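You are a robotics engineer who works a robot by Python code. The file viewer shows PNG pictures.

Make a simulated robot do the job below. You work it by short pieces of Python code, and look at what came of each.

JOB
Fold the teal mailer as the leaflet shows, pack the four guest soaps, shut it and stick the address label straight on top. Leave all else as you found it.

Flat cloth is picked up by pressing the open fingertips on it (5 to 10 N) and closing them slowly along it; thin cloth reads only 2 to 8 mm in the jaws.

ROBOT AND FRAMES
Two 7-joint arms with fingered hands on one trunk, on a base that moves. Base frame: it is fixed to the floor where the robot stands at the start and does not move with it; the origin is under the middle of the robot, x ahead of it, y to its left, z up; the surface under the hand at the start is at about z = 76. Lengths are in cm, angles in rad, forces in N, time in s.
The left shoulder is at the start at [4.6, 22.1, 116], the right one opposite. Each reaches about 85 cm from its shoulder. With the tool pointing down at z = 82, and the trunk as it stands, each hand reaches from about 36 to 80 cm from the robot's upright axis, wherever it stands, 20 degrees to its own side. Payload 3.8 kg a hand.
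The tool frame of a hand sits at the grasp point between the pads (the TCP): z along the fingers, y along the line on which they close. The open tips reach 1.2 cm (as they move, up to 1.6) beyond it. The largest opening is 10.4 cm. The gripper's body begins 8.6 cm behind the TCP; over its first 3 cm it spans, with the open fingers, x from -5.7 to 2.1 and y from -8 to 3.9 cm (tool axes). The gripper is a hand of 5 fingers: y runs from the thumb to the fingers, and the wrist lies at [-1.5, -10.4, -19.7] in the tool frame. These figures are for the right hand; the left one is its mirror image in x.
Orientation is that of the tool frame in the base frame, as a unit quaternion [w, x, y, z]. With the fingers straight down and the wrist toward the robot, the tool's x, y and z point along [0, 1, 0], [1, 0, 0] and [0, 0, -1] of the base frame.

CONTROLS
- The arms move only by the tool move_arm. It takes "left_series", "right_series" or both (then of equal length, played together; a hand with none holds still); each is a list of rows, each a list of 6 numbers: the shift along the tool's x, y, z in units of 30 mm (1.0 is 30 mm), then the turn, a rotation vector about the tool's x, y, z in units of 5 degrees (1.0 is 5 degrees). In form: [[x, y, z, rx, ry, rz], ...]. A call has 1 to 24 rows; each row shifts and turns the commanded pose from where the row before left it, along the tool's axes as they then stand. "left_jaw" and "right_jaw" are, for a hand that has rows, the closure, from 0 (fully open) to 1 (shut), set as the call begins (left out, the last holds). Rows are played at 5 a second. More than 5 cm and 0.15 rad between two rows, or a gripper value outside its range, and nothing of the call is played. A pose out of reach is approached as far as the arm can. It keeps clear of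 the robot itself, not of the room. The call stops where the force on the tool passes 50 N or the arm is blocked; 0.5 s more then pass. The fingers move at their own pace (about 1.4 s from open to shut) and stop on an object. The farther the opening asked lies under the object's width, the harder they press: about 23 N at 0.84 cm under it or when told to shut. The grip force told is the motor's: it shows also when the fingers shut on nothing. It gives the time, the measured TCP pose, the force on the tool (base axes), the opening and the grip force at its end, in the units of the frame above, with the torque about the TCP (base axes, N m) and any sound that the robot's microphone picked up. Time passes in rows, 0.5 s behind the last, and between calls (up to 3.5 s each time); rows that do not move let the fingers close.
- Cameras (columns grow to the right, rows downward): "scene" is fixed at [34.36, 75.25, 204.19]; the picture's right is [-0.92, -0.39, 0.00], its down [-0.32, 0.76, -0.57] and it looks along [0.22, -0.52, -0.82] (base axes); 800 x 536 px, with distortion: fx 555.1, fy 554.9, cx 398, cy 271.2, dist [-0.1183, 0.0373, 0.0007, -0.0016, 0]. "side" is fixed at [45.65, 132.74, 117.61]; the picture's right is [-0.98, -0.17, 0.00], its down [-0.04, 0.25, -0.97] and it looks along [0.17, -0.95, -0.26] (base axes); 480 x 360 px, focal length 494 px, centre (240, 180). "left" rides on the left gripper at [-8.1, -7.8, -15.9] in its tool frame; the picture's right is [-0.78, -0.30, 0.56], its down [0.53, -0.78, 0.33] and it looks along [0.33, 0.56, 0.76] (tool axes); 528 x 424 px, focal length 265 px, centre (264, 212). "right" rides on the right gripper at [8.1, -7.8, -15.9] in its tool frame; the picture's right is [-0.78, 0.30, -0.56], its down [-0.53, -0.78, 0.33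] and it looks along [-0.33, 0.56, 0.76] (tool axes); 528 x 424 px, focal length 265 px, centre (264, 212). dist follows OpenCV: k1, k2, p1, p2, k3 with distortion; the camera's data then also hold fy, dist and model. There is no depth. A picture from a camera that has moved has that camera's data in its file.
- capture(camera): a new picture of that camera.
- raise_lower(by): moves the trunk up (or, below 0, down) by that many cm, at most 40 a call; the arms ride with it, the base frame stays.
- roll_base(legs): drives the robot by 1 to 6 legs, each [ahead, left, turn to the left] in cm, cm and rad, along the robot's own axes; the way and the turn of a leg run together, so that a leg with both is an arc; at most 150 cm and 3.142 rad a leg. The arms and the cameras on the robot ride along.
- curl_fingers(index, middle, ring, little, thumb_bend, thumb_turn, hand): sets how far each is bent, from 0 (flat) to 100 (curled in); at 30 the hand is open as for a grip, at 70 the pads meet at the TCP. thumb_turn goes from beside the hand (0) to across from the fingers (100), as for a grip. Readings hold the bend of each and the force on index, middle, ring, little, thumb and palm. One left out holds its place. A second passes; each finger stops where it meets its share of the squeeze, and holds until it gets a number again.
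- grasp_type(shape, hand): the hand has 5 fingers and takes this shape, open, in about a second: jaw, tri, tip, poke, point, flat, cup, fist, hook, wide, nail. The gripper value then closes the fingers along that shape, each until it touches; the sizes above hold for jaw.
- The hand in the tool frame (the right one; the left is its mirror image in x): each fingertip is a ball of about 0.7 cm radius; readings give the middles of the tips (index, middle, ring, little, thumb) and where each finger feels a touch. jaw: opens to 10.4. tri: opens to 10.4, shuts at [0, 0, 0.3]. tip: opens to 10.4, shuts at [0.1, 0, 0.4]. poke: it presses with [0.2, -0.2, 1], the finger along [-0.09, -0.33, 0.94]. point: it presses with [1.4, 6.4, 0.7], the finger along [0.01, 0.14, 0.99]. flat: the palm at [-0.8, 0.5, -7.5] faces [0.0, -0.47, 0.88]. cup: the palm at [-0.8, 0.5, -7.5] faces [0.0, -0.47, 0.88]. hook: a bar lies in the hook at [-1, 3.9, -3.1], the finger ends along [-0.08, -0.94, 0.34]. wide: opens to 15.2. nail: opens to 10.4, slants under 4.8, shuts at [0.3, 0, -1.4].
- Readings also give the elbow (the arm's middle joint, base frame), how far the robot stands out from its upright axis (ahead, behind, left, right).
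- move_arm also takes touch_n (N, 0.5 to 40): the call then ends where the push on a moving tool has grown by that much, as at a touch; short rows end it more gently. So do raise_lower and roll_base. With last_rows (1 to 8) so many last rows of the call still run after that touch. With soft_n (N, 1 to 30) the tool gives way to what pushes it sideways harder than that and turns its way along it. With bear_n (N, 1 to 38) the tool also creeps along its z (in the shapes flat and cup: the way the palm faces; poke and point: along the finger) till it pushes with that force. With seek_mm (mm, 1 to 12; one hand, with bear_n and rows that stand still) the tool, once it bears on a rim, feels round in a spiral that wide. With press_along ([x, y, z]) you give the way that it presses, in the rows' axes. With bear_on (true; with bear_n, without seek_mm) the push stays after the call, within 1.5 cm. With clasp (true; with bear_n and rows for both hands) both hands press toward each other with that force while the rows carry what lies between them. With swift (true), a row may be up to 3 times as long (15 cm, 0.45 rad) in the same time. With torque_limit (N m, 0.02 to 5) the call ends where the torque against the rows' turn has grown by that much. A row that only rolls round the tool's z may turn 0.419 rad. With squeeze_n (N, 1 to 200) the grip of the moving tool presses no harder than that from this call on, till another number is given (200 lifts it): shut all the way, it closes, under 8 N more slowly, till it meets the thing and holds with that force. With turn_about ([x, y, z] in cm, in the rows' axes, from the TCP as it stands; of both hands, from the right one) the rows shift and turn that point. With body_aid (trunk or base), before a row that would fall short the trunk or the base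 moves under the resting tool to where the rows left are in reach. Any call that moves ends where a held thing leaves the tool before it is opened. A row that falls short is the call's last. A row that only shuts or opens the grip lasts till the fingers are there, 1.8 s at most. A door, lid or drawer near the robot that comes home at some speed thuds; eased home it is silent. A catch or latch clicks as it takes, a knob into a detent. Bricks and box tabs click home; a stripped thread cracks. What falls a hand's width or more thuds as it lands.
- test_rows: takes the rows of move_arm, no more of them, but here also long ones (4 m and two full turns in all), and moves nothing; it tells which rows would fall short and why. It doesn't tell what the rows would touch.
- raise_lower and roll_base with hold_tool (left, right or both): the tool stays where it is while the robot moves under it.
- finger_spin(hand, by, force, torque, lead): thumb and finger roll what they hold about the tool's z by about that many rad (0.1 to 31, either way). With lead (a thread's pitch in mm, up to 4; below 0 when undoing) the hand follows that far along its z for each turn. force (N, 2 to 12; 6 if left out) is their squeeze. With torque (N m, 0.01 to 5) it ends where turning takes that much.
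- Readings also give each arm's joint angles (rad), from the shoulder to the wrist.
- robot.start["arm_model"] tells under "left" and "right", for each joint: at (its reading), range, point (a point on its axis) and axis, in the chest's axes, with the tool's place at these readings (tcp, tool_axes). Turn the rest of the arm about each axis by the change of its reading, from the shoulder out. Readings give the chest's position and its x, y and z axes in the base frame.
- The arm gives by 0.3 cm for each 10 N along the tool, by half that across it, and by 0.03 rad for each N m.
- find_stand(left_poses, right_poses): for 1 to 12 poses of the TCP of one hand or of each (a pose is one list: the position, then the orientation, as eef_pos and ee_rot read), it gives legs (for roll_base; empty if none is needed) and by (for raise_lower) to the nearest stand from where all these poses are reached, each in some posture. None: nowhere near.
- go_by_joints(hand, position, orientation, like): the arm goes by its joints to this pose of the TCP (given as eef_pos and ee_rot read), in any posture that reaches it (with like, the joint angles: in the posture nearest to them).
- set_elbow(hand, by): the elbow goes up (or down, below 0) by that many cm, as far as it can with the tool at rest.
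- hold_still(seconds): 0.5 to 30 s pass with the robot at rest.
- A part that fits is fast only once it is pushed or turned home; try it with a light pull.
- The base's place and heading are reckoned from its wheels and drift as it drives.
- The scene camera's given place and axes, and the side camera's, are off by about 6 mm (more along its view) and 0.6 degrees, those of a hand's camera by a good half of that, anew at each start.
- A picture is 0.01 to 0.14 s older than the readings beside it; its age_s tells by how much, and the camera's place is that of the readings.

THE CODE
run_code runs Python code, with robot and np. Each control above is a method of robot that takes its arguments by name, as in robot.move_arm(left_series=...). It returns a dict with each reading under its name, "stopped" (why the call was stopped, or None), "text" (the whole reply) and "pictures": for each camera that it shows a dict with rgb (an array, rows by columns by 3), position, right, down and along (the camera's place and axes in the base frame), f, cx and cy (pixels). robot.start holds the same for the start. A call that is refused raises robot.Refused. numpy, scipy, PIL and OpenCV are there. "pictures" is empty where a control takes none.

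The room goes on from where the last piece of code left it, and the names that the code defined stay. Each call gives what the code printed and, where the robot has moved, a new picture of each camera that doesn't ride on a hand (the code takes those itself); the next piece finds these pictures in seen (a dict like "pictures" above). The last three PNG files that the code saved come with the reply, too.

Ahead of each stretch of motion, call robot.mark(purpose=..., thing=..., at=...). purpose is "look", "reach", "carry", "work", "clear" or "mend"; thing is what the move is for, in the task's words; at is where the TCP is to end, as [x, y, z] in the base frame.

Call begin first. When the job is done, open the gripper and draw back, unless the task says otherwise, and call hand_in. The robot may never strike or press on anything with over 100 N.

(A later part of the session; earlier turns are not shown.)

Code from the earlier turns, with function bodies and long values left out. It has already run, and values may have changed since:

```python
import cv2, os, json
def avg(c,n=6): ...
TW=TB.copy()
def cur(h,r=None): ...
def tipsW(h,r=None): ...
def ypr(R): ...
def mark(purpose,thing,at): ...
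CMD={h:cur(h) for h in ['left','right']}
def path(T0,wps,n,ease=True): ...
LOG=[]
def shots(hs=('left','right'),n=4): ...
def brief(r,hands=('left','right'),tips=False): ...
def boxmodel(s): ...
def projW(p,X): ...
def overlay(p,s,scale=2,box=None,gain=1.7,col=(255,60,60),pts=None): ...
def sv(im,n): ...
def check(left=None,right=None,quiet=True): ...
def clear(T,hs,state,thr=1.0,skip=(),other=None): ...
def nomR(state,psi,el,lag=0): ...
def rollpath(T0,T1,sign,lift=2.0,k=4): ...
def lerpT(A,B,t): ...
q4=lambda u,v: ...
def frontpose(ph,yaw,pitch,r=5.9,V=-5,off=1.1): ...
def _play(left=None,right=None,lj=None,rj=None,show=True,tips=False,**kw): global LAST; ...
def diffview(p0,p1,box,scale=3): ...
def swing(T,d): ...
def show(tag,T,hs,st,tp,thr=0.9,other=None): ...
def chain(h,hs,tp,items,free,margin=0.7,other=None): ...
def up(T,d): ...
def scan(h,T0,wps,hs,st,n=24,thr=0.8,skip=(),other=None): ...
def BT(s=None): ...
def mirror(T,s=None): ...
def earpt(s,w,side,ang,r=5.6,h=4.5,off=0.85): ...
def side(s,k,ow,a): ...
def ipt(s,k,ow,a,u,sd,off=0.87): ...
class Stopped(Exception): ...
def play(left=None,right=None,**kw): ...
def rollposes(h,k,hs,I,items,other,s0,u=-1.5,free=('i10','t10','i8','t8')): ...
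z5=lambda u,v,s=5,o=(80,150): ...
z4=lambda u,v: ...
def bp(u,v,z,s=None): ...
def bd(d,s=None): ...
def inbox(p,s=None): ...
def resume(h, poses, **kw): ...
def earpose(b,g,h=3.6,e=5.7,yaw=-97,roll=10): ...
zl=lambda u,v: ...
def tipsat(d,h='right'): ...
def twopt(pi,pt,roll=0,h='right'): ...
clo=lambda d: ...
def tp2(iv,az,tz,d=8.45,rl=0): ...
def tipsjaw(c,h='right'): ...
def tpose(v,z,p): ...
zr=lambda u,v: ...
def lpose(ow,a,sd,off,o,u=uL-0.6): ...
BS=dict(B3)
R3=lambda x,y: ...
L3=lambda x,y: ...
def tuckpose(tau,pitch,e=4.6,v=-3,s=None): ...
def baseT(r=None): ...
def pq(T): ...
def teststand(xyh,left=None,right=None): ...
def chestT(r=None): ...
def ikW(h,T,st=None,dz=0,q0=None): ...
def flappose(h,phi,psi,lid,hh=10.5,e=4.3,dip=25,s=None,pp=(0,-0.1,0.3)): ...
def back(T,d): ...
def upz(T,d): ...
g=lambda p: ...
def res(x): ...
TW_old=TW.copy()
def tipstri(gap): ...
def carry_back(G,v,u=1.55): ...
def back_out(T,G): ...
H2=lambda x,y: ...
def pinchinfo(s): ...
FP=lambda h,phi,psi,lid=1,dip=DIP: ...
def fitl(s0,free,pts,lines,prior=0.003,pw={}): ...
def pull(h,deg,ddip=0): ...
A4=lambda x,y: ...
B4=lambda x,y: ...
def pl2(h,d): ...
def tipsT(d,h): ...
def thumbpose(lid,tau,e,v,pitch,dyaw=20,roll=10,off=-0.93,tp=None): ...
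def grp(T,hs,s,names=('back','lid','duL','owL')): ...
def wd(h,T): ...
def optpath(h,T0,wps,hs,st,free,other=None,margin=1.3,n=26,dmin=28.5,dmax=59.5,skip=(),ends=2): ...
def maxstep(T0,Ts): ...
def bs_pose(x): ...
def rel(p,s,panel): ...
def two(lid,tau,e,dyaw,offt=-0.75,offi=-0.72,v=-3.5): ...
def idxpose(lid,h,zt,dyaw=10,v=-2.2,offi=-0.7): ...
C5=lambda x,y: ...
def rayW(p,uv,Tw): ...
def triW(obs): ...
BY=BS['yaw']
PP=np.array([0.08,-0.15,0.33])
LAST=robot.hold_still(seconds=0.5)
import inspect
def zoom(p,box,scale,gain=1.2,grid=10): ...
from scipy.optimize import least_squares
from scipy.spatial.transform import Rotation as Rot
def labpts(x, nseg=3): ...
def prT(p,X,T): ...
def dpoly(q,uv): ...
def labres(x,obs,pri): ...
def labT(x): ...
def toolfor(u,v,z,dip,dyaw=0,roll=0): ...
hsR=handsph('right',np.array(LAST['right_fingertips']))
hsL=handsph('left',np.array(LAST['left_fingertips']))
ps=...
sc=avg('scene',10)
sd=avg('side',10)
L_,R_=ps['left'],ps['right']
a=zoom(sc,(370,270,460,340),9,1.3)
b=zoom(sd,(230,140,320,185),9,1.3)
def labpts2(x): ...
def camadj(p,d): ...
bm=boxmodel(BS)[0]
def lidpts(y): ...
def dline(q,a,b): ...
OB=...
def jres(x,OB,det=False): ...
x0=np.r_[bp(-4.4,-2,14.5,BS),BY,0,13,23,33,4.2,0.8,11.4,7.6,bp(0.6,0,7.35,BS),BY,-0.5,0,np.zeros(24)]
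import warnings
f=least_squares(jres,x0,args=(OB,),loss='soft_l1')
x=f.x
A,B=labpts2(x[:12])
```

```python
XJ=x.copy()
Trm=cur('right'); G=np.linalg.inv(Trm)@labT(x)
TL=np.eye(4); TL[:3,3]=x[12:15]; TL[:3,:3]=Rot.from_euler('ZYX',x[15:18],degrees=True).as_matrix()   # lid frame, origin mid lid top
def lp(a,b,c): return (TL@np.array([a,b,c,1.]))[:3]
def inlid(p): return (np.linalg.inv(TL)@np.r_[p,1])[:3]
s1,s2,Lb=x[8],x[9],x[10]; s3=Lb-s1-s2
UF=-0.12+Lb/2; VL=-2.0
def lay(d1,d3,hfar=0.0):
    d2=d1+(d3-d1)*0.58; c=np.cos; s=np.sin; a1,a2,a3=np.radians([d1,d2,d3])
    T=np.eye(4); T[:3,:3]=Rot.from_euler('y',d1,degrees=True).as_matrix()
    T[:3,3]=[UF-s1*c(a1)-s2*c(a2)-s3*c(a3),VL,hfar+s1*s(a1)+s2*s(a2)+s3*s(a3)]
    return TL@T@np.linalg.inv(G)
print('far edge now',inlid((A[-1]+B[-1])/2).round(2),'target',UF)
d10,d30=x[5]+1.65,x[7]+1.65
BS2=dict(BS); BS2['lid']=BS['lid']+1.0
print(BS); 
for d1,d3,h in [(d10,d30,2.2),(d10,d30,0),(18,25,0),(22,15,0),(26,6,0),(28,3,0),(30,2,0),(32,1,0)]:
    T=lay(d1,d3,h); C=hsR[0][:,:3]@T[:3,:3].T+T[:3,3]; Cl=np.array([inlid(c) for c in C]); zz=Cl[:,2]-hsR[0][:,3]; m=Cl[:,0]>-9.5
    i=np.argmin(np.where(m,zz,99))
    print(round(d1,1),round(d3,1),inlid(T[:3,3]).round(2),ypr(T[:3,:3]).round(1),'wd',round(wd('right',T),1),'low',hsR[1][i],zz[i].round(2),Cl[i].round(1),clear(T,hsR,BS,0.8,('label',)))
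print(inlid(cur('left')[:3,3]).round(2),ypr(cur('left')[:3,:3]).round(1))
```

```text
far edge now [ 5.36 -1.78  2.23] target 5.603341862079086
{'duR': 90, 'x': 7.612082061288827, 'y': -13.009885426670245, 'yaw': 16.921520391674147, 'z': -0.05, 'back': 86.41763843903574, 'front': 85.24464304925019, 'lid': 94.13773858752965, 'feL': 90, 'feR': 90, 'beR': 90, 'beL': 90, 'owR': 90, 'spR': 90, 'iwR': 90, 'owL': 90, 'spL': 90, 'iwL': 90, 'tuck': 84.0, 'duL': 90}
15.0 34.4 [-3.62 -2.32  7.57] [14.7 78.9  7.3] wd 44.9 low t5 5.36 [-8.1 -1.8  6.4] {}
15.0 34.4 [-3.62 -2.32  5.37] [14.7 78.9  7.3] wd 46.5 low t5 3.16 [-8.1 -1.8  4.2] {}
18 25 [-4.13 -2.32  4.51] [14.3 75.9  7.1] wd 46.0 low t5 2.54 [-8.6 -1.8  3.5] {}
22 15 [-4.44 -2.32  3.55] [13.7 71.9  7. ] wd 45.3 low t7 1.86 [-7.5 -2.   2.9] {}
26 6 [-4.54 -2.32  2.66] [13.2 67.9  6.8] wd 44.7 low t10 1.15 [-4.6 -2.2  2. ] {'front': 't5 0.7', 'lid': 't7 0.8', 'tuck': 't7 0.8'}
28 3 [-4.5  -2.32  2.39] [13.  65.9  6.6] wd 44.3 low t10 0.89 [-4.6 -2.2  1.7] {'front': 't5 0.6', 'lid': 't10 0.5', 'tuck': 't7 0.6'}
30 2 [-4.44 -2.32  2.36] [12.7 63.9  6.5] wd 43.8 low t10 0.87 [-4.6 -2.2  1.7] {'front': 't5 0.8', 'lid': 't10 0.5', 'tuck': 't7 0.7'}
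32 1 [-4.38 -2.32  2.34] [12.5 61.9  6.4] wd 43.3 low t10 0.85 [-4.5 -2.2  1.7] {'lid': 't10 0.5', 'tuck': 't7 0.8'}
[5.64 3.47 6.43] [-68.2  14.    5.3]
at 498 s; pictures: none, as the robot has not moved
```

```python
CMD['right']=cur('right'); CMD['left']=cur('left')
key=[lay(d10,d30,1.2),lay(d10,d30,0.0),lay(18,25),lay(22,15),lay(26,6),lay(28,3.5)]
pr=path(CMD['right'],key,14)
TLp=CMD['left'].copy(); TLp[:3,3]=lp(4.0,-2.2,2.9)
Tm=lerpT(CMD['left'],TLp,0.55); Tm[2,3]=lp(0,0,5.4)[2]
pl_=path(CMD['left'],[Tm,TLp],14)
for a,b in zip(pl_,pr): print(inlid(a[:3,3]).round(1),inlid(b[:3,3]).round(2),round(ypr(b[:3,:3])[1],1),clear(a,hsL,BS,0.8,('label',),other=(b,hsR)))
ok=check(left=pl_,right=pr); print(ok,maxstep(CMD['right'],pr))
```

```text
[5.6 3.3 6.4] [-3.78 -2.18  7.36] 79.0 {}
[5.5 2.9 6.3] [-3.65 -2.3   6.84] 78.9 {}
[5.3 2.3 6.1] [-3.62 -2.33  6.09] 78.9 {}
[5.2 1.8 6. ] [-3.62 -2.32  5.36] 78.9 {}
[5.  1.3 5.7] [-3.83 -2.32  4.9 ] 77.5 {}
[4.9 0.8 5.5] [-4.12 -2.32  4.53] 76.0 {}
[4.7 0.3 5.2] [-4.26 -2.32  4.17] 74.6 {}
[ 4.6 -0.2  4.9] [-4.38 -2.32  3.84] 73.2 {}
[ 4.5 -0.6  4.6] [-4.45 -2.32  3.51] 71.7 {}
[ 4.4 -1.   4.2] [-4.49 -2.32  3.16] 70.3 {}
[ 4.2 -1.4  3.8] [-4.53 -2.32  2.83] 68.9 {}
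[ 4.1 -1.8  3.4] [-4.53 -2.32  2.6 ] 67.5 {}
[ 4.  -2.1  3.1] [-4.51 -2.32  2.49] 66.4 {}
[ 4.  -2.2  2.9] [-4.5  -2.32  2.45] 65.9 {}
True (np.float64(1.4213541052621947), np.float64(0.742831647740171))
at 500 s; pictures: scene, side
```

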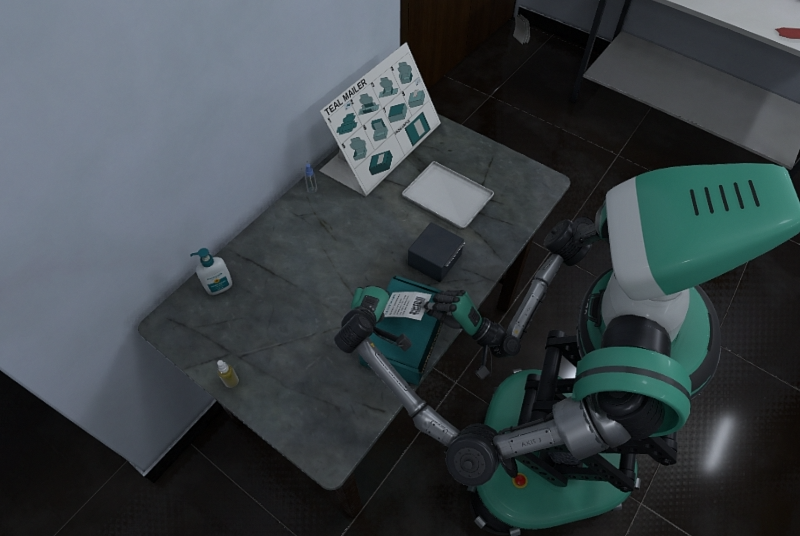

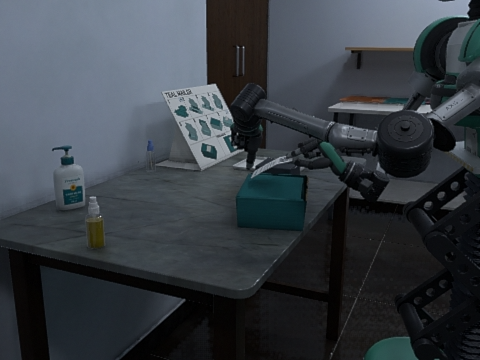

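```python
mark('carry','address label',pr[-1][:3,3])
try:
    r=play(left=pl_,right=pr,touch_n=6)
except Exception as e: print('EXC',e)
print(inlid(cur('left')[:3,3]).round(2),inlid(cur('right')[:3,3]).round(2))
ps=shots(n=8)
def lidov(p,scale=2,gain=1.3,box=None):
    im=overlay(p,None,scale,box=box,gain=gain).copy(); o=np.array(box[:2]) if box else np.zeros(2)
    for X,col in (([lp(a,b,0) for a,b in [(7.55,10.75),(7.55,-10.75),(-7.55,-10.75),(-7.55,10.75)]],(255,60,60)),([lp(a,VL+b,0) for a,b in [(UF,3.8),(UF,-3.8),(UF-Lb,-3.8),(UF-Lb,3.8)]],(255,200,0))):
        uv=(projW(p,np.array(X))-o)*scale-0.5
        cv2.polylines(im,[(uv*16).astype(np.int32)],True,col,1,cv2.LINE_AA,4)
    return im
sv(lidov(camadj(ps['left'],XJ[18:24])),'a.png'); sv(lidov(camadj(ps['right'],XJ[24:30]),gain=1.7),'b.png')
```

```text
t 504.3 stopped: 
  left W [ 12.6  -13.85  10.14] ypr [-68.2  14.    5.1] F [ 0.1 -0.2  0.1] gap 0.0 tip ff [0.0, 0.0, 0.1, 0.0, 0.0, 0.1] elb [-25.   7.  23.]
  right W [  4.44 -16.38   9.42] ypr [12.9 66.1  6.5] F [-0.7 -0.1 -0.3] gap 0.0 tip ff [13.7, 0.0, 0.0, 0.0, 13.5, 0.1] elb [-15. -55.  15.]
     right_touch [[0.06, -0.24, 0.28], None, None, None, [0.09, -0.21, 0.36]]
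[ 4.06 -2.26  2.86] [-4.5  -2.36  2.39]
at 506 s; pictures: scene, side, a.png, b.png
```

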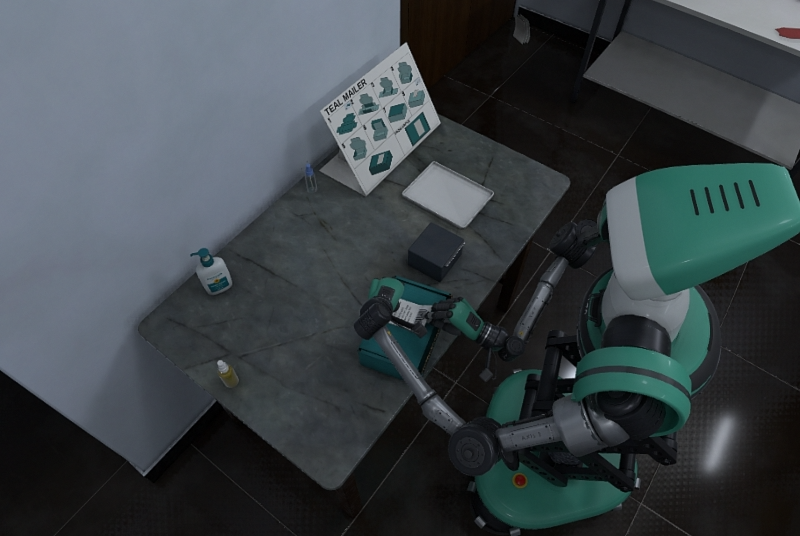

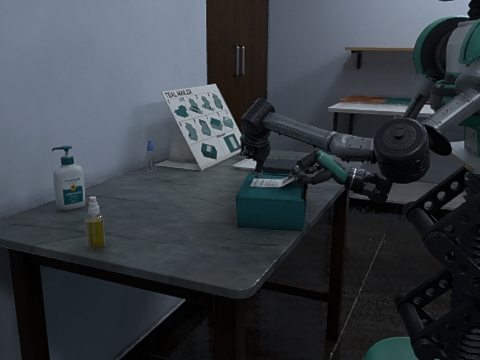

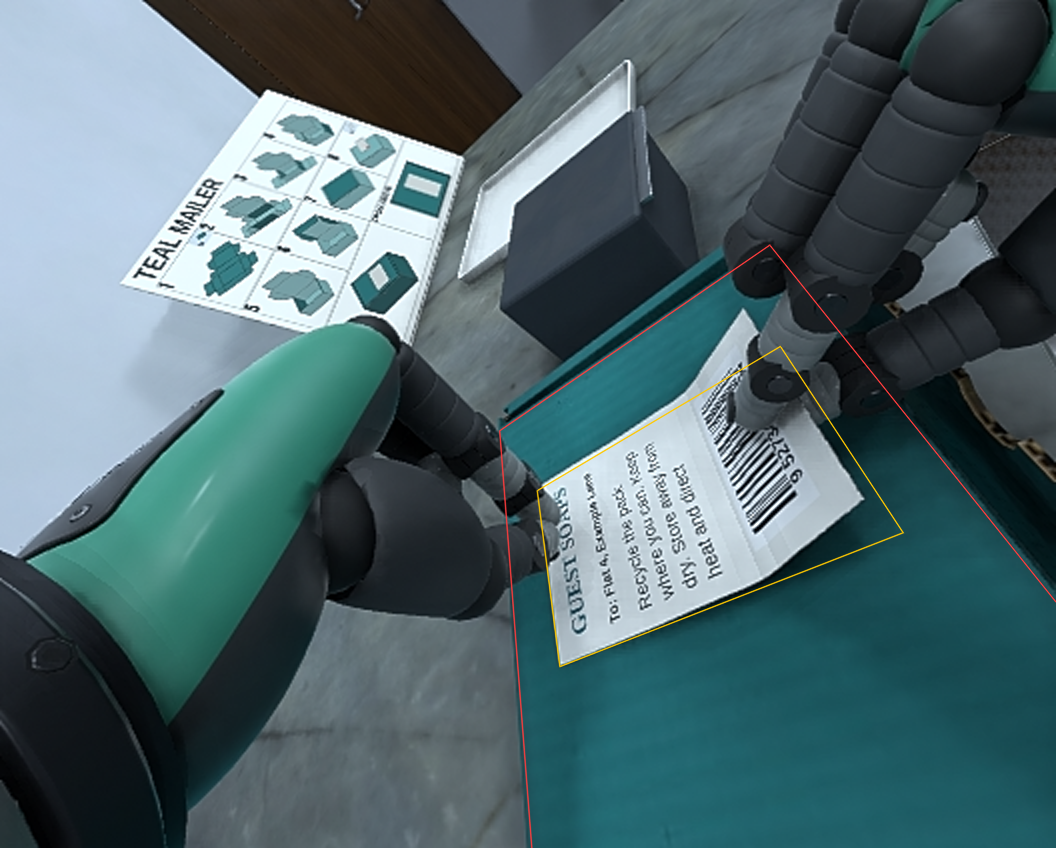

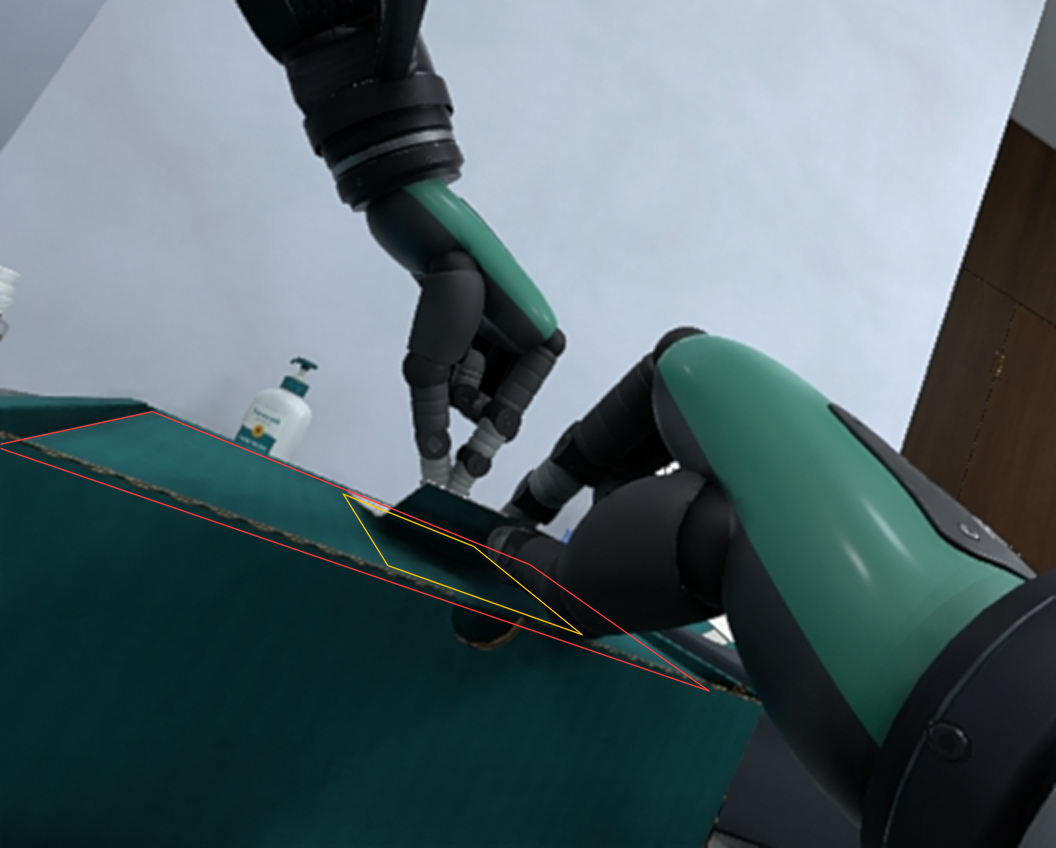

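```python
Tp=CMD['left'].copy(); Tp[:3,3]=lp(3.8,-2.0,0.55)
Tq=CMD['left'].copy(); Tq[:3,3]=lp(3.8,-2.0,1.5)
mark('work','address label',Tp[:3,3])
seq=path(CMD['left'],[Tq],3,False)+path(Tq,[Tp],6,False)
try: r=play(left=seq,touch_n=6)
except Exception as e: print('EXC',e)
print(inlid(cur('left')[:3,3]).round(2),inlid(CMD['left'][:3,3]).round(2),inlid(cur('right')[:3,3]).round(2))
ps=shots(n=6)
sv(lidov(camadj(ps['left'],XJ[18:24])),'a.png'); sv(lidov(camadj(ps['right'],XJ[24:30]),gain=1.7),'b.png')
```

```text
(left off plan by 1.08)
t 508.4 stopped: stopped in row 6 (left hand): the force on the tool changed by as much as was asked; the commanded pose now li
  left W [ 12.34 -13.64   8.9 ] ypr [-68.3  14.    5.2] F [-0.2 -0.1  1.1] gap 0.0 tip ff [0.0, 0.0, 0.0, 0.0, 0.0, 0.0] elb [-25.   7.  22.]
[ 3.84 -1.97  1.63] [ 3.84 -1.97  1.63] [-4.51 -2.36  2.41]
at 508 s; pictures: scene, side, a.png, b.png
```

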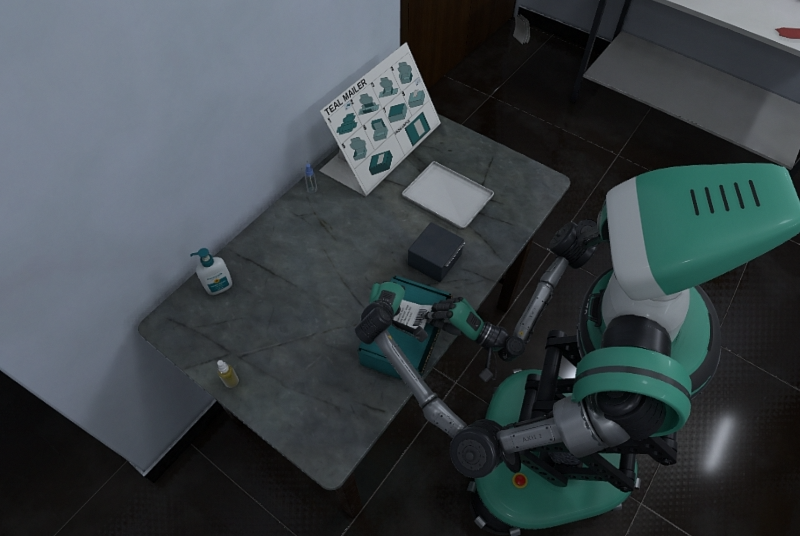

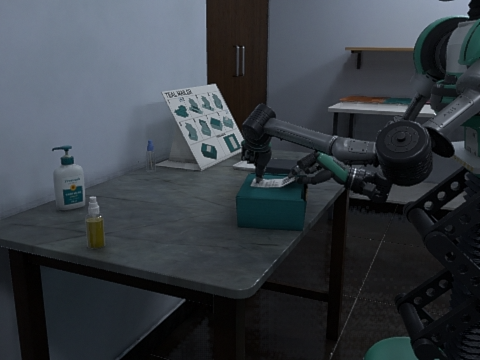

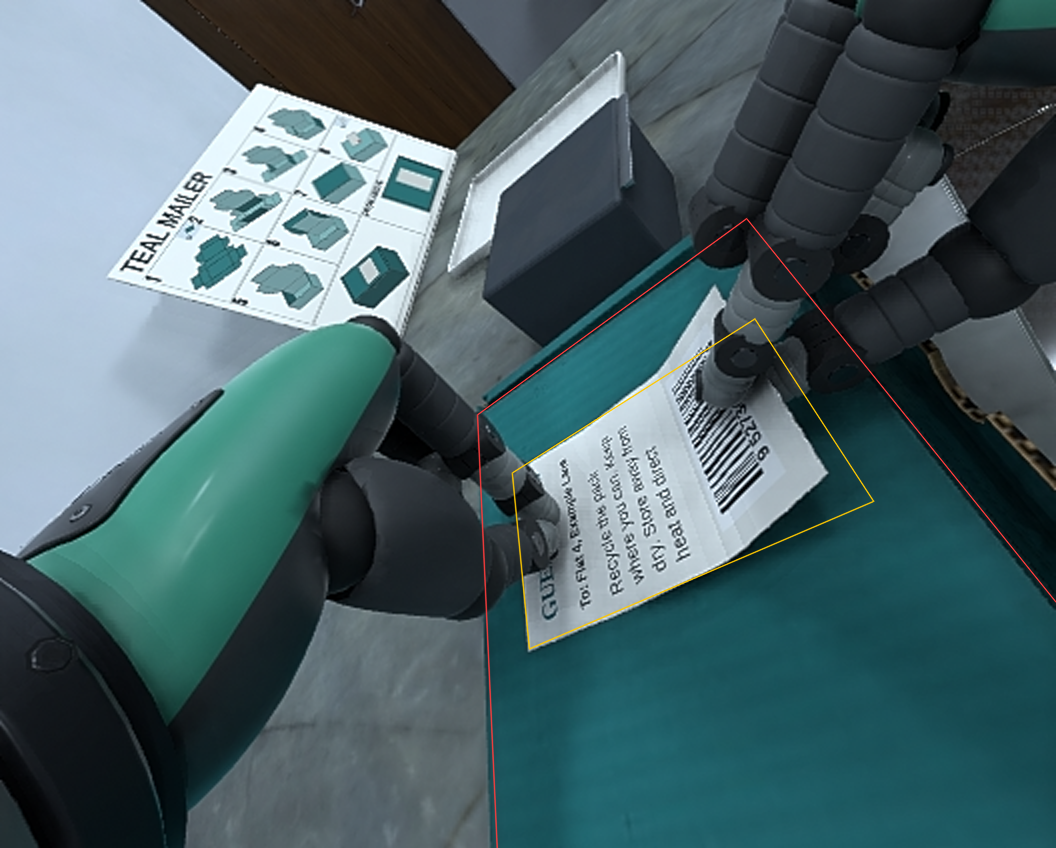

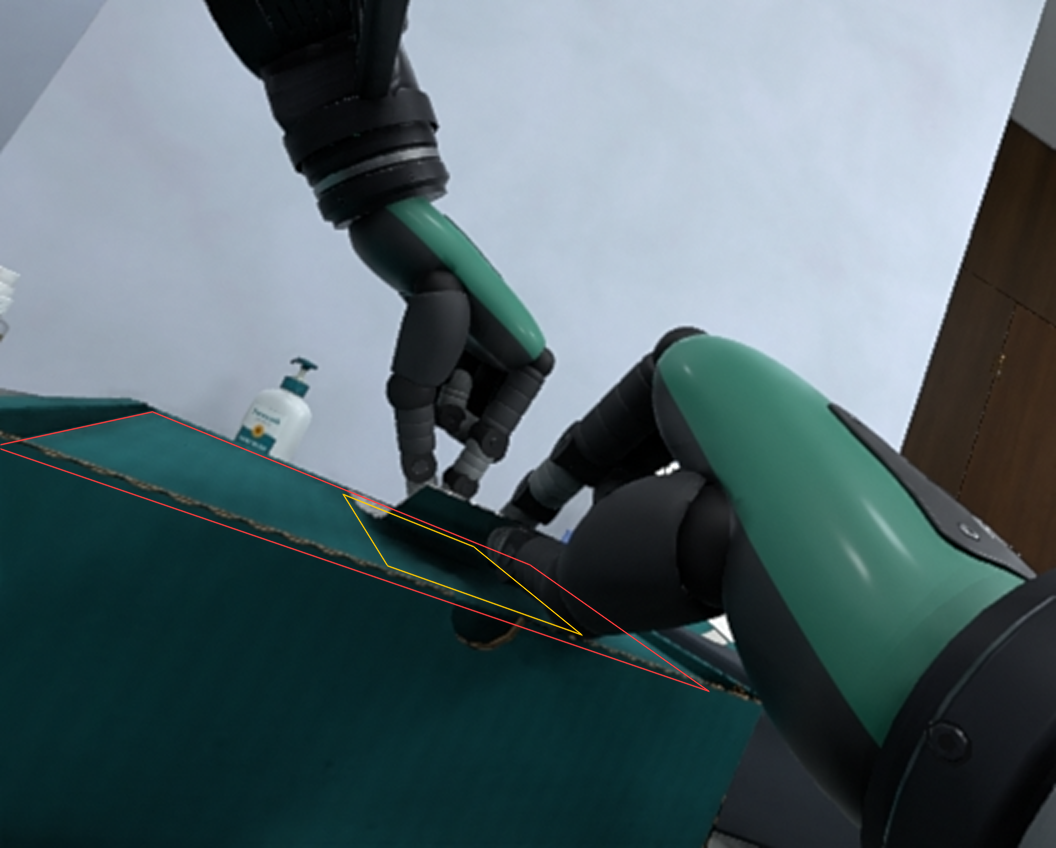

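```python
dn=CMD['left'][:3,:3].T@np.array([0,0,-1.])
print(dn.round(3))
try: r=play(left=[CMD['left'].copy()]*4,bear_n=7,bear_on=True,press_along=[float(v) for v in dn])
except Exception as e: print('EXC',e)
print(LAST['text'].split('\n')[0:3]); print(LAST.get('left_mean force'),LAST.get('left_finger forces'),LAST.get('left_touch'))
print(inlid(cur('left')[:3,3]).round(2),inlid(CMD['left'][:3,3]).round(2),inlid(cur('right')[:3,3]).round(2))
```

```text
[-0.091 -0.241  0.966]
t 509.4 stopped: 
  left W [ 12.37 -13.66   8.87] ypr [-68.2  14.1   5.3] F [-1.9  0.6  7.7] gap 0.0 tip ff [0.1, 0.0, 0.0, 0.1, 0.1, 0.1] elb [-25.   7.  22.]
     left_mean force [-1.15, 1.2, 5.32]
     left_still pressing with 7
['t: 509.4', 'left_eef_pos: [62.58, 9.96, 84.87]', 'left_ee_rot: [0.12, 0.99, 0.053, 0.053]']
[-1.15, 1.2, 5.32] [0.1, 0.0, 0.0, 0.1, 0.1, 0.1] None
[ 3.86 -2.    1.6 ] [ 3.9  -2.03  1.37] [-4.53 -2.36  2.43]
at 509 s; pictures: scene, side
```

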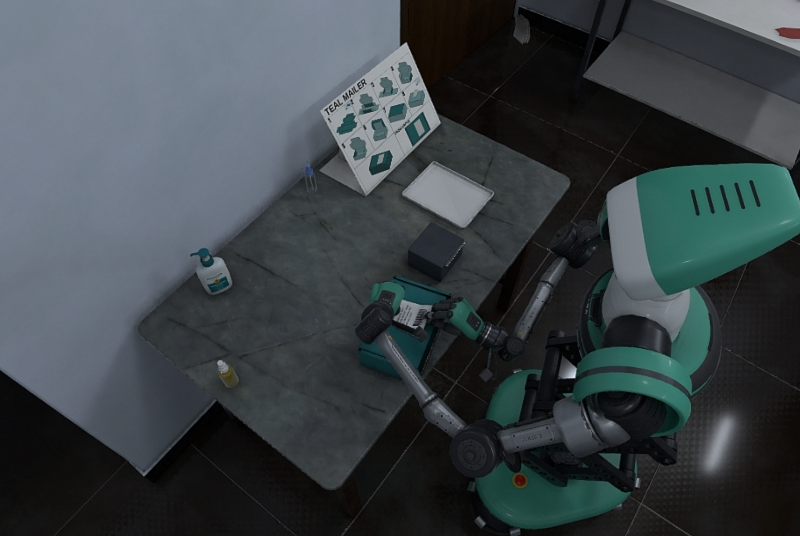

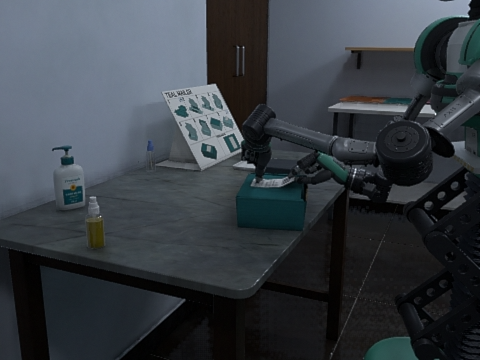

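```python
T0=CMD['right'].copy()
def sh(T,x=0,y=0,z=0):
    D=np.eye(4); D[:3,3]=[x,y,z]; return T@D
seq=[sh(T0,0,0.3,-0.1),sh(T0,0,0.4,-0.5),sh(T0,0,0.4,-1.2),sh(T0,0,0.4,-2.1),sh(T0,0,0.5,-2.9),sh(T0,0,0.8,-3.4)]
print([inlid(T[:3,3]).round(1).tolist() for T in seq])
mark('clear','address label',seq[-1][:3,3])
try: r=play(right=seq,rj=0.9)
except Exception as e: print('EXC',e)
brief(LAST,('left','right'),True)
ps=shots(n=6)
sv(lidov(camadj(ps['left'],XJ[18:24])),'a.png'); sv(lidov(camadj(ps['right'],XJ[24:30]),gain=1.7),'b.png')
```

```text
[[-4.5, -2.4, 2.8], [-4.8, -2.4, 3.0], [-5.4, -2.4, 3.3], [-6.2, -2.4, 3.7], [-6.9, -2.4, 4.2], [-7.2, -2.4, 4.6]]
t 511.1 stopped: 
  right W [  1.91 -17.26  11.52] ypr [12.9 66.1  6.5] F [-1.  -0.3  0. ] gap 1.33 tip ff [0.0, 0.0, 0.0, 0.0, 0.8, 0.0] elb [-16. -56.  14.]
     right_touch [None, None, None, None, [-0.01, -0.97, 0.13]]
t 511.1 stopped: 
  left W [ 12.28 -13.69   8.7 ] ypr [-68.2  14.1   5.3] F [-1.  -0.8  6.6] gap 0.0 tip ff [0.0, 0.0, 0.0, 0.0, 0.1, 0.0] elb [-25.   7.  22.]
    tipsW [[12.23, -14.09, 8.37], [11.92, -12.01, 14.43], [13.42, -11.07, 15.13], [14.3, -10.37, 15.67], [12.4, -13.13, 8.41]] 
    tool [[-0.23, 0.26, 0.39], [0.81, -0.26, -5.92], [2.61, -0.43, -6.52], [3.74, -0.64, -7.02], [0.29, -0.54, 0.19]]
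     left_still pressing with 7
  right W [  1.91 -17.26  11.52] ypr [12.9 66.1  6.5] F [-1.  -0.3  0. ] gap 1.33 tip ff [0.0, 0.0, 0.0, 0.0, 0.8, 0.0] elb [-16. -56.  14.]
    tipsW [[2.71, -17.0, 12.4], [-2.41, -19.35, 12.9], [-2.83, -21.07, 12.89], [-3.25, -22.29, 12.86], [1.44, -17.25, 9.77]] 
    tool [[0.17, 1.13, 0.41], [-0.91, -0.53, -4.88], [-2.49, -0.7, -5.68], [-3.58, -0.89, -6.34], [-0.09, -1.79, 0.29]]
     right_touch [None, None, None, None, [-0.01, -0.97, 0.13]]
at 511 s; pictures: scene, side, a.png, b.png
```

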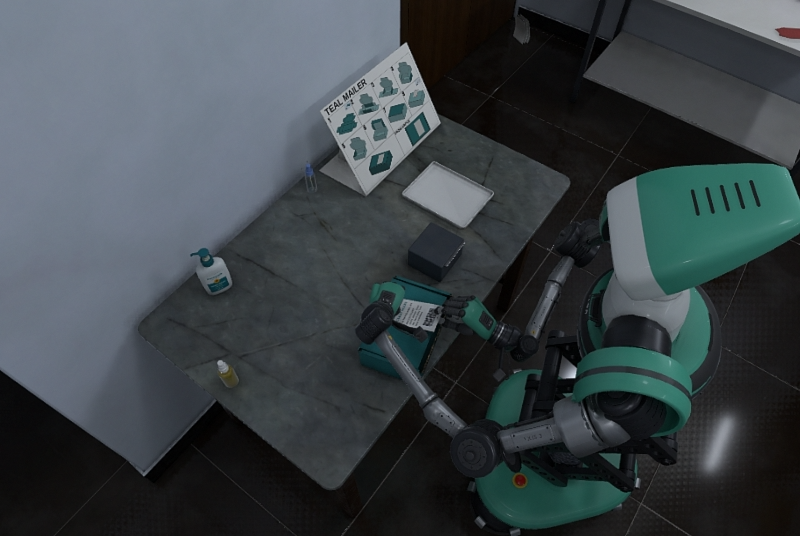

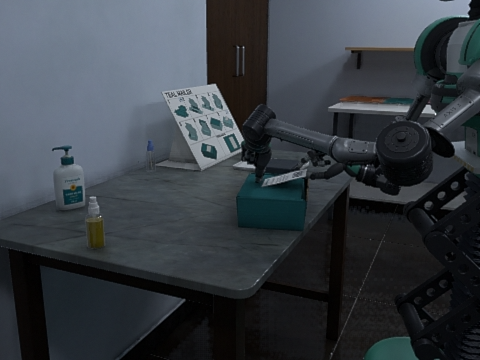

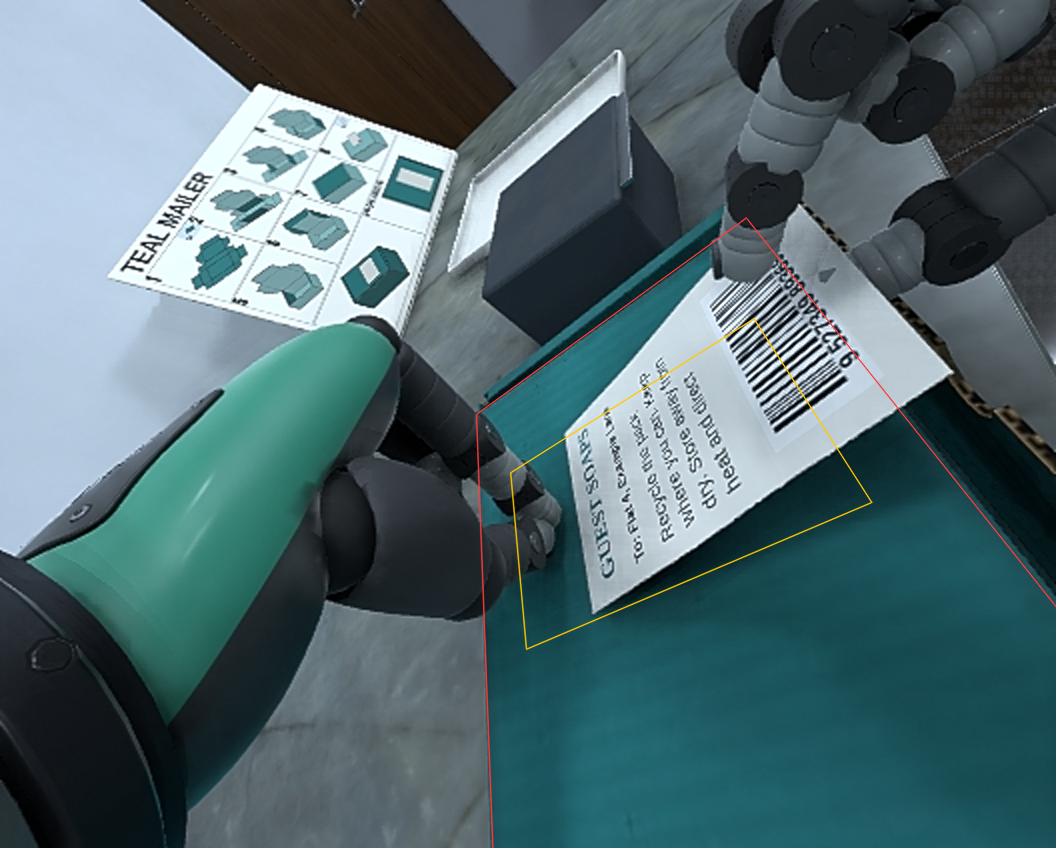

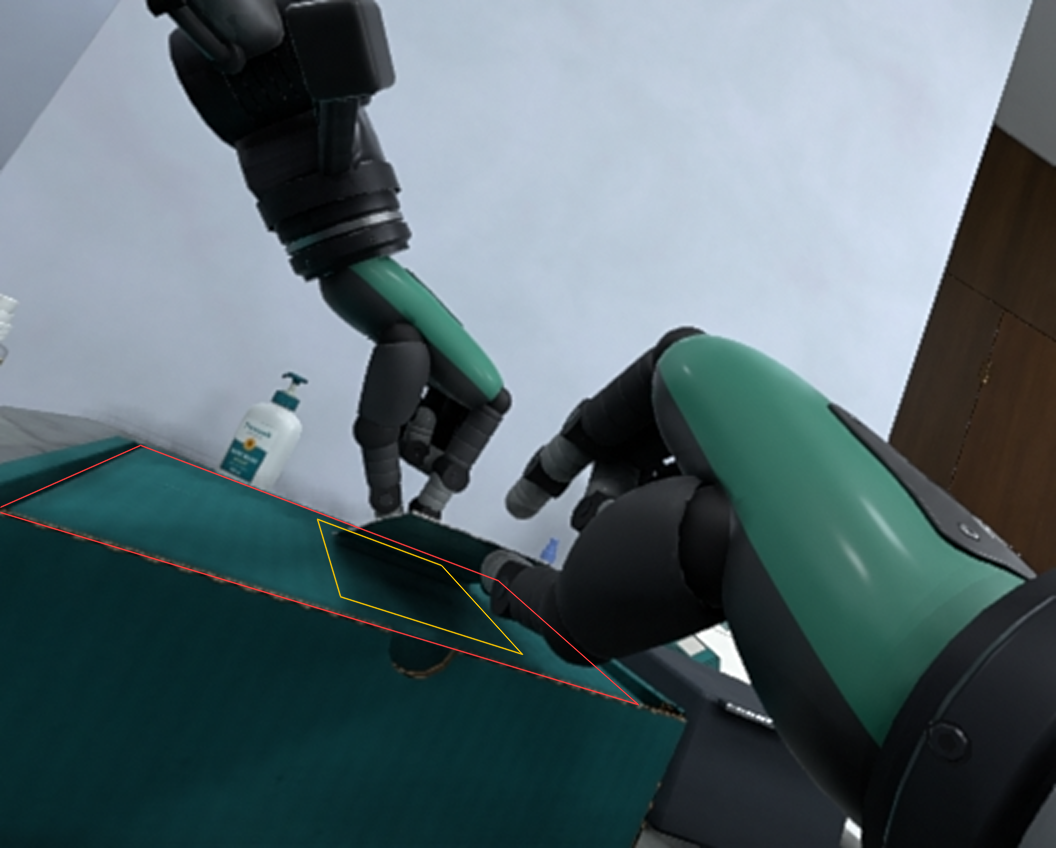

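```python
print(LAST['text'])
ps=shots(n=8); L_,R_=ps['left'],ps['right']
sv(zoom(L_,(340,80,490,220),6,1.1),'a.png'); sv(zoom(R_,(150,220,300,330),6,2.2),'b.png')
sv(zoom(L_,(50,30,240,170),6,0.9,grid=1000),'c.png')
```

```text
t: 511.1
left_eef_pos: [62.49, 9.95, 84.7]
left_ee_rot: [0.12, 0.99, 0.053, 0.053]
left_ft_force: [-1.2, -0.5, 6.6]
left_still pressing with: 7
left_torque: [0.03, -0.01, 0.0]
left_finger_gap: 0.0
left_gripper_force: 12.1
left_shape: tip
left_bend: [70.0, 100.0, 100.0, 100.0, 71.0, 100.0]
left_finger forces: [0.0, 0.0, 0.0, 0.0, 0.1, 0.0]
left_fingertips: [[-0.23, 0.26, 0.39], [0.81, -0.26, -5.92], [2.61, -0.43, -6.52], [3.74, -0.64, -7.02], [0.29, -0.54, 0.19]]
left_joint angles: [0.941, 0.391, -0.826, 1.332, -1.639, 1.133, 2.068]
left_elbow: [31.69, 39.79, 98.48]
right_eef_pos: [51.55, 9.19, 87.52]
right_ee_rot: [0.359, 0.624, 0.559, 0.412]
right_ft_force: [-1.0, 0.0, 0.0]
right_torque: [-0.03, 0.03, 0.01]
right_finger_gap: 1.33
right_gripper_force: 0.0
right_shape: tip
right_bend: [65.0, 94.0, 96.0, 97.0, 63.0, 100.0]
right_finger forces: [0.0, 0.0, 0.0, 0.0, 0.8, 0.0]
right_fingertips: [[0.17, 1.13, 0.41], [-0.91, -0.53, -4.88], [-2.49, -0.7, -5.68], [-3.58, -0.89, -6.34], [-0.09, -1.79, 0.29]]
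right_touch: [-, -, -, -, [-0.01, -0.97, 0.13]]
right_joint angles: [0.461, 0.414, -1.405, 1.873, -1.398, -1.539, 1.742]
right_elbow: [24.45, -23.65, 90.27]
right joints allow a turn about the tool's z of: [1.745, -5.061]
trunk travel left (down, up): [-24.0, 21.6]
robot x, y, heading: [7.81, 6.38, 0.081]
stands out: [60.2, 37.7, 39.3, 37.0]
chest position: [8.43, 6.47, 116.75]
chest axes: [[0.9893, 0.0789, -0.1228], [-0.0796, 0.9968, -0.0001], [0.1224, 0.0099, 0.9924]]
at 511 s; pictures: a.png, b.png, c.png
```

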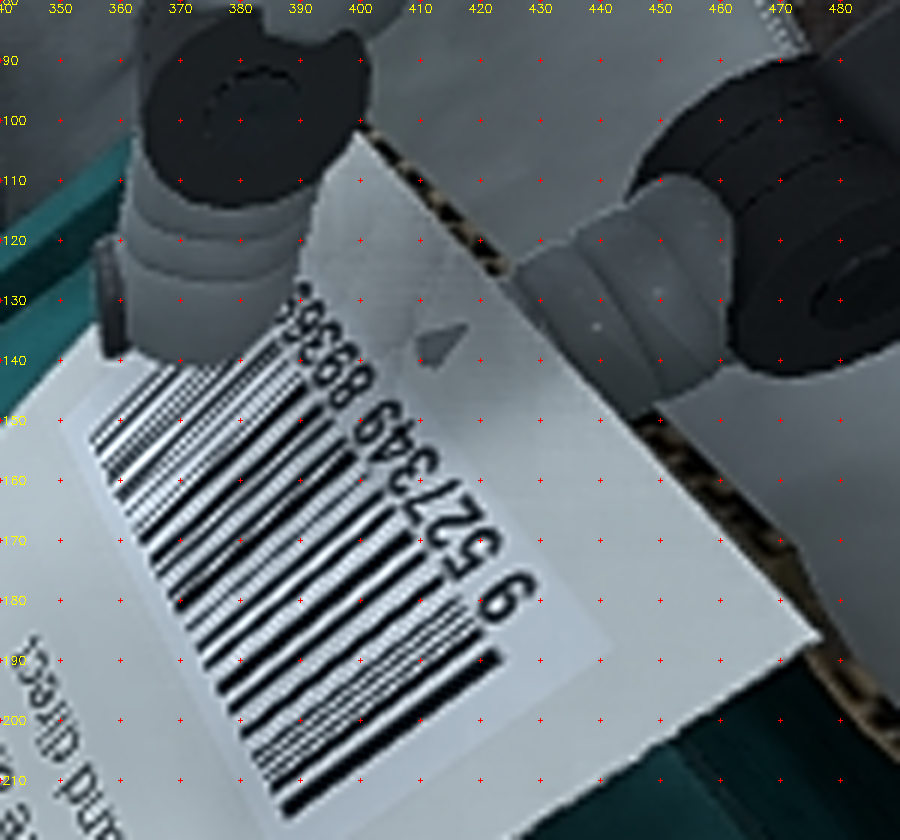

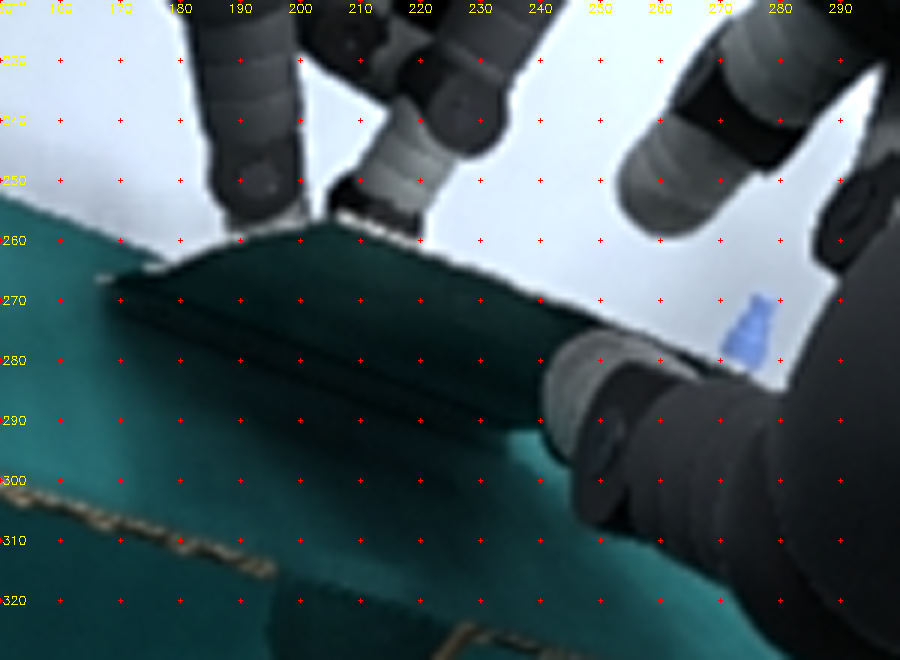

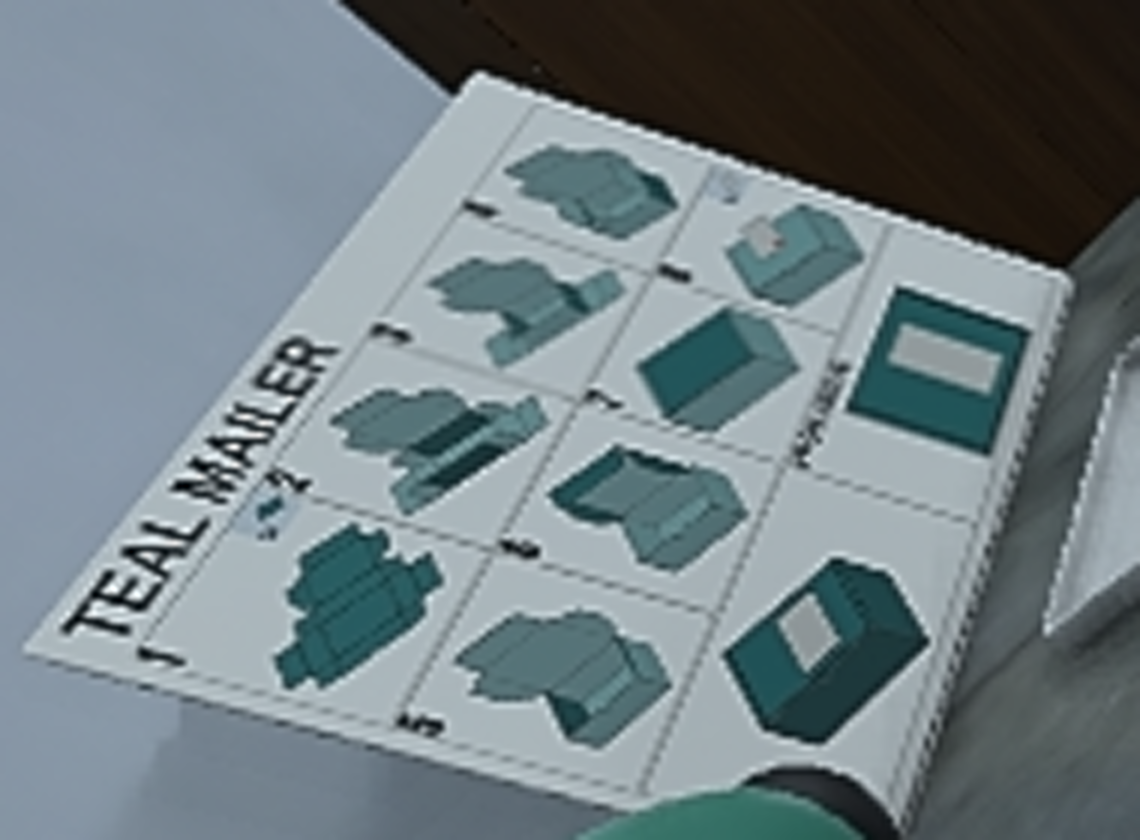

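```python
sd=avg('side',10)
sv(zoom(L_,(230,220,320,320),9,2.2,grid=1000),'a.png')
sv(zoom(sd,(235,150,335,200),10,1.8,grid=1000),'b.png')
print([inlid(p).round(2).tolist() for p in tipsW('left')]); print([inlid(p).round(2).tolist() for p in tipsW('right')])
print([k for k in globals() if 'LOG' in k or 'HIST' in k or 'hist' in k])
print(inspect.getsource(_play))
```

```text
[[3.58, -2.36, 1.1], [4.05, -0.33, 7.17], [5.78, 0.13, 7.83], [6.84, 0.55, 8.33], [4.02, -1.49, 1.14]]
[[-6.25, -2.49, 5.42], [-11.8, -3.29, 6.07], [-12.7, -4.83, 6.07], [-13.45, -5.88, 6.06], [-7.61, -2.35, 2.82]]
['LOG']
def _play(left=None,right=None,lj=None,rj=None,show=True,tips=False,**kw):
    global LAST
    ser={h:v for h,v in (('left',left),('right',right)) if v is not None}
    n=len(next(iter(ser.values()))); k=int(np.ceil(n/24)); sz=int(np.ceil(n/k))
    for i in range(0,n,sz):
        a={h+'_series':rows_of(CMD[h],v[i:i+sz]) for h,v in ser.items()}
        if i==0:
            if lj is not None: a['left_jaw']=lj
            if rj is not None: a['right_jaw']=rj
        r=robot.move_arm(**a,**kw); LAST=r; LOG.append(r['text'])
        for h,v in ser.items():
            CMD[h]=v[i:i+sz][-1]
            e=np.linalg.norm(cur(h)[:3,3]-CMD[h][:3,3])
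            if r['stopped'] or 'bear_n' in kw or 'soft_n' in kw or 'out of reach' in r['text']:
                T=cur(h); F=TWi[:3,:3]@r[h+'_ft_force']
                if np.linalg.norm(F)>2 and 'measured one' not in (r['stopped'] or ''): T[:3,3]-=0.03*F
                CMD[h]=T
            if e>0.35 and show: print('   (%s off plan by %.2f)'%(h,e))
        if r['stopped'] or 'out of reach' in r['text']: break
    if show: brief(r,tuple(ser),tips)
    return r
at 511 s; pictures: a.png, b.png
```

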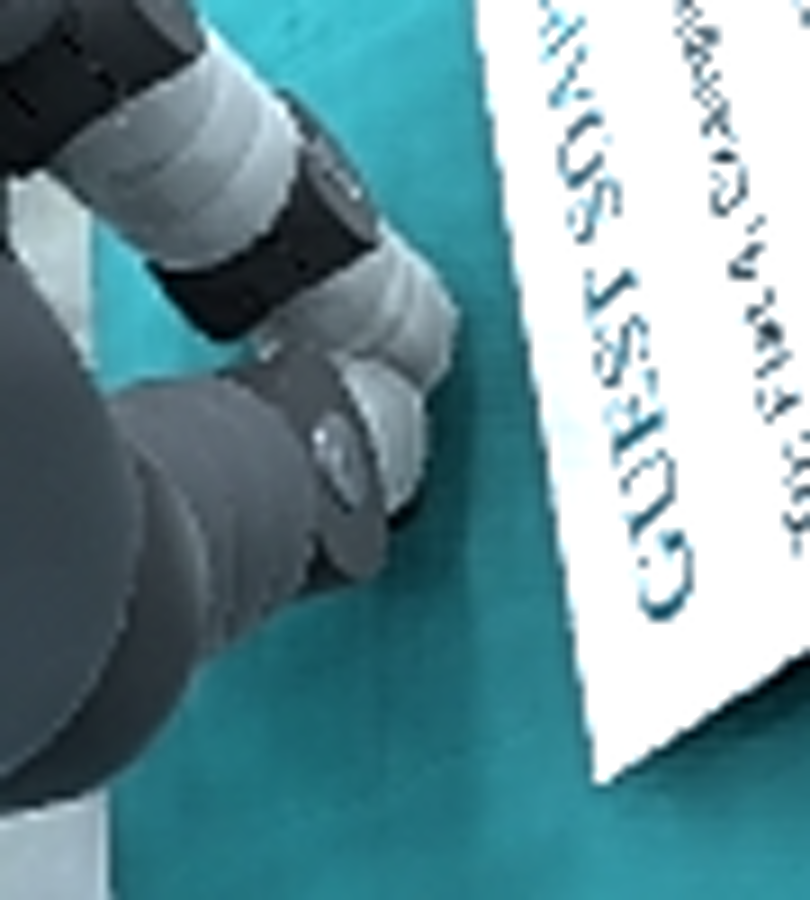

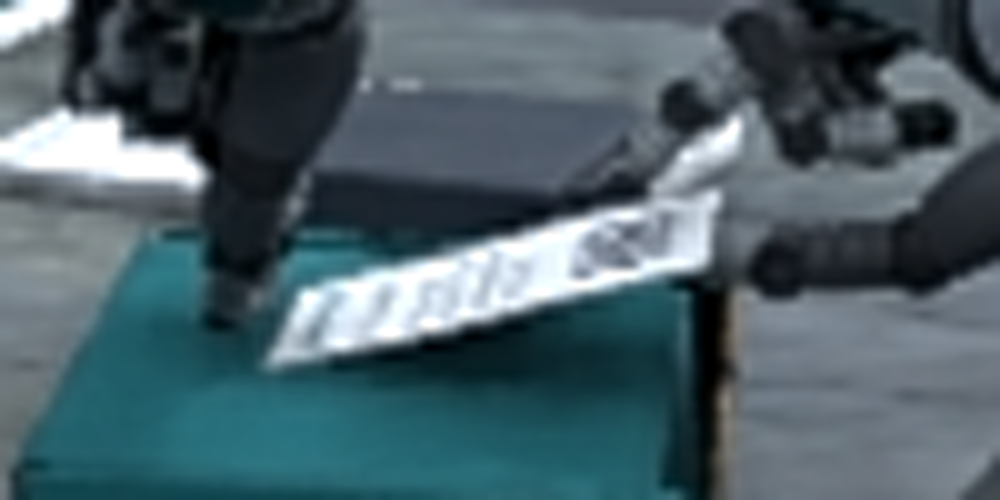

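```python
sv(zoom(L_,(270,120,420,320),5,1.1),'a.png')
import re
for sname in ('flat','poke','point','cup'):
    for t in LOG:
        m=re.search(r'(left|right)_shape: %s\n.*?_fingertips: (.*?)\n'%sname,t,re.S)
        if m: print(sname,m.group(1),m.group(2)); break
```

```text
flat right [[1.18, 9.59, -2.54], [-1.13, 10.56, -1.92], [-3.35, 9.72, -2.4], [-5.55, 7.53, -3.62], [4.04, 5.56, -4.69]]
at 511 s; pictures: a.png
```

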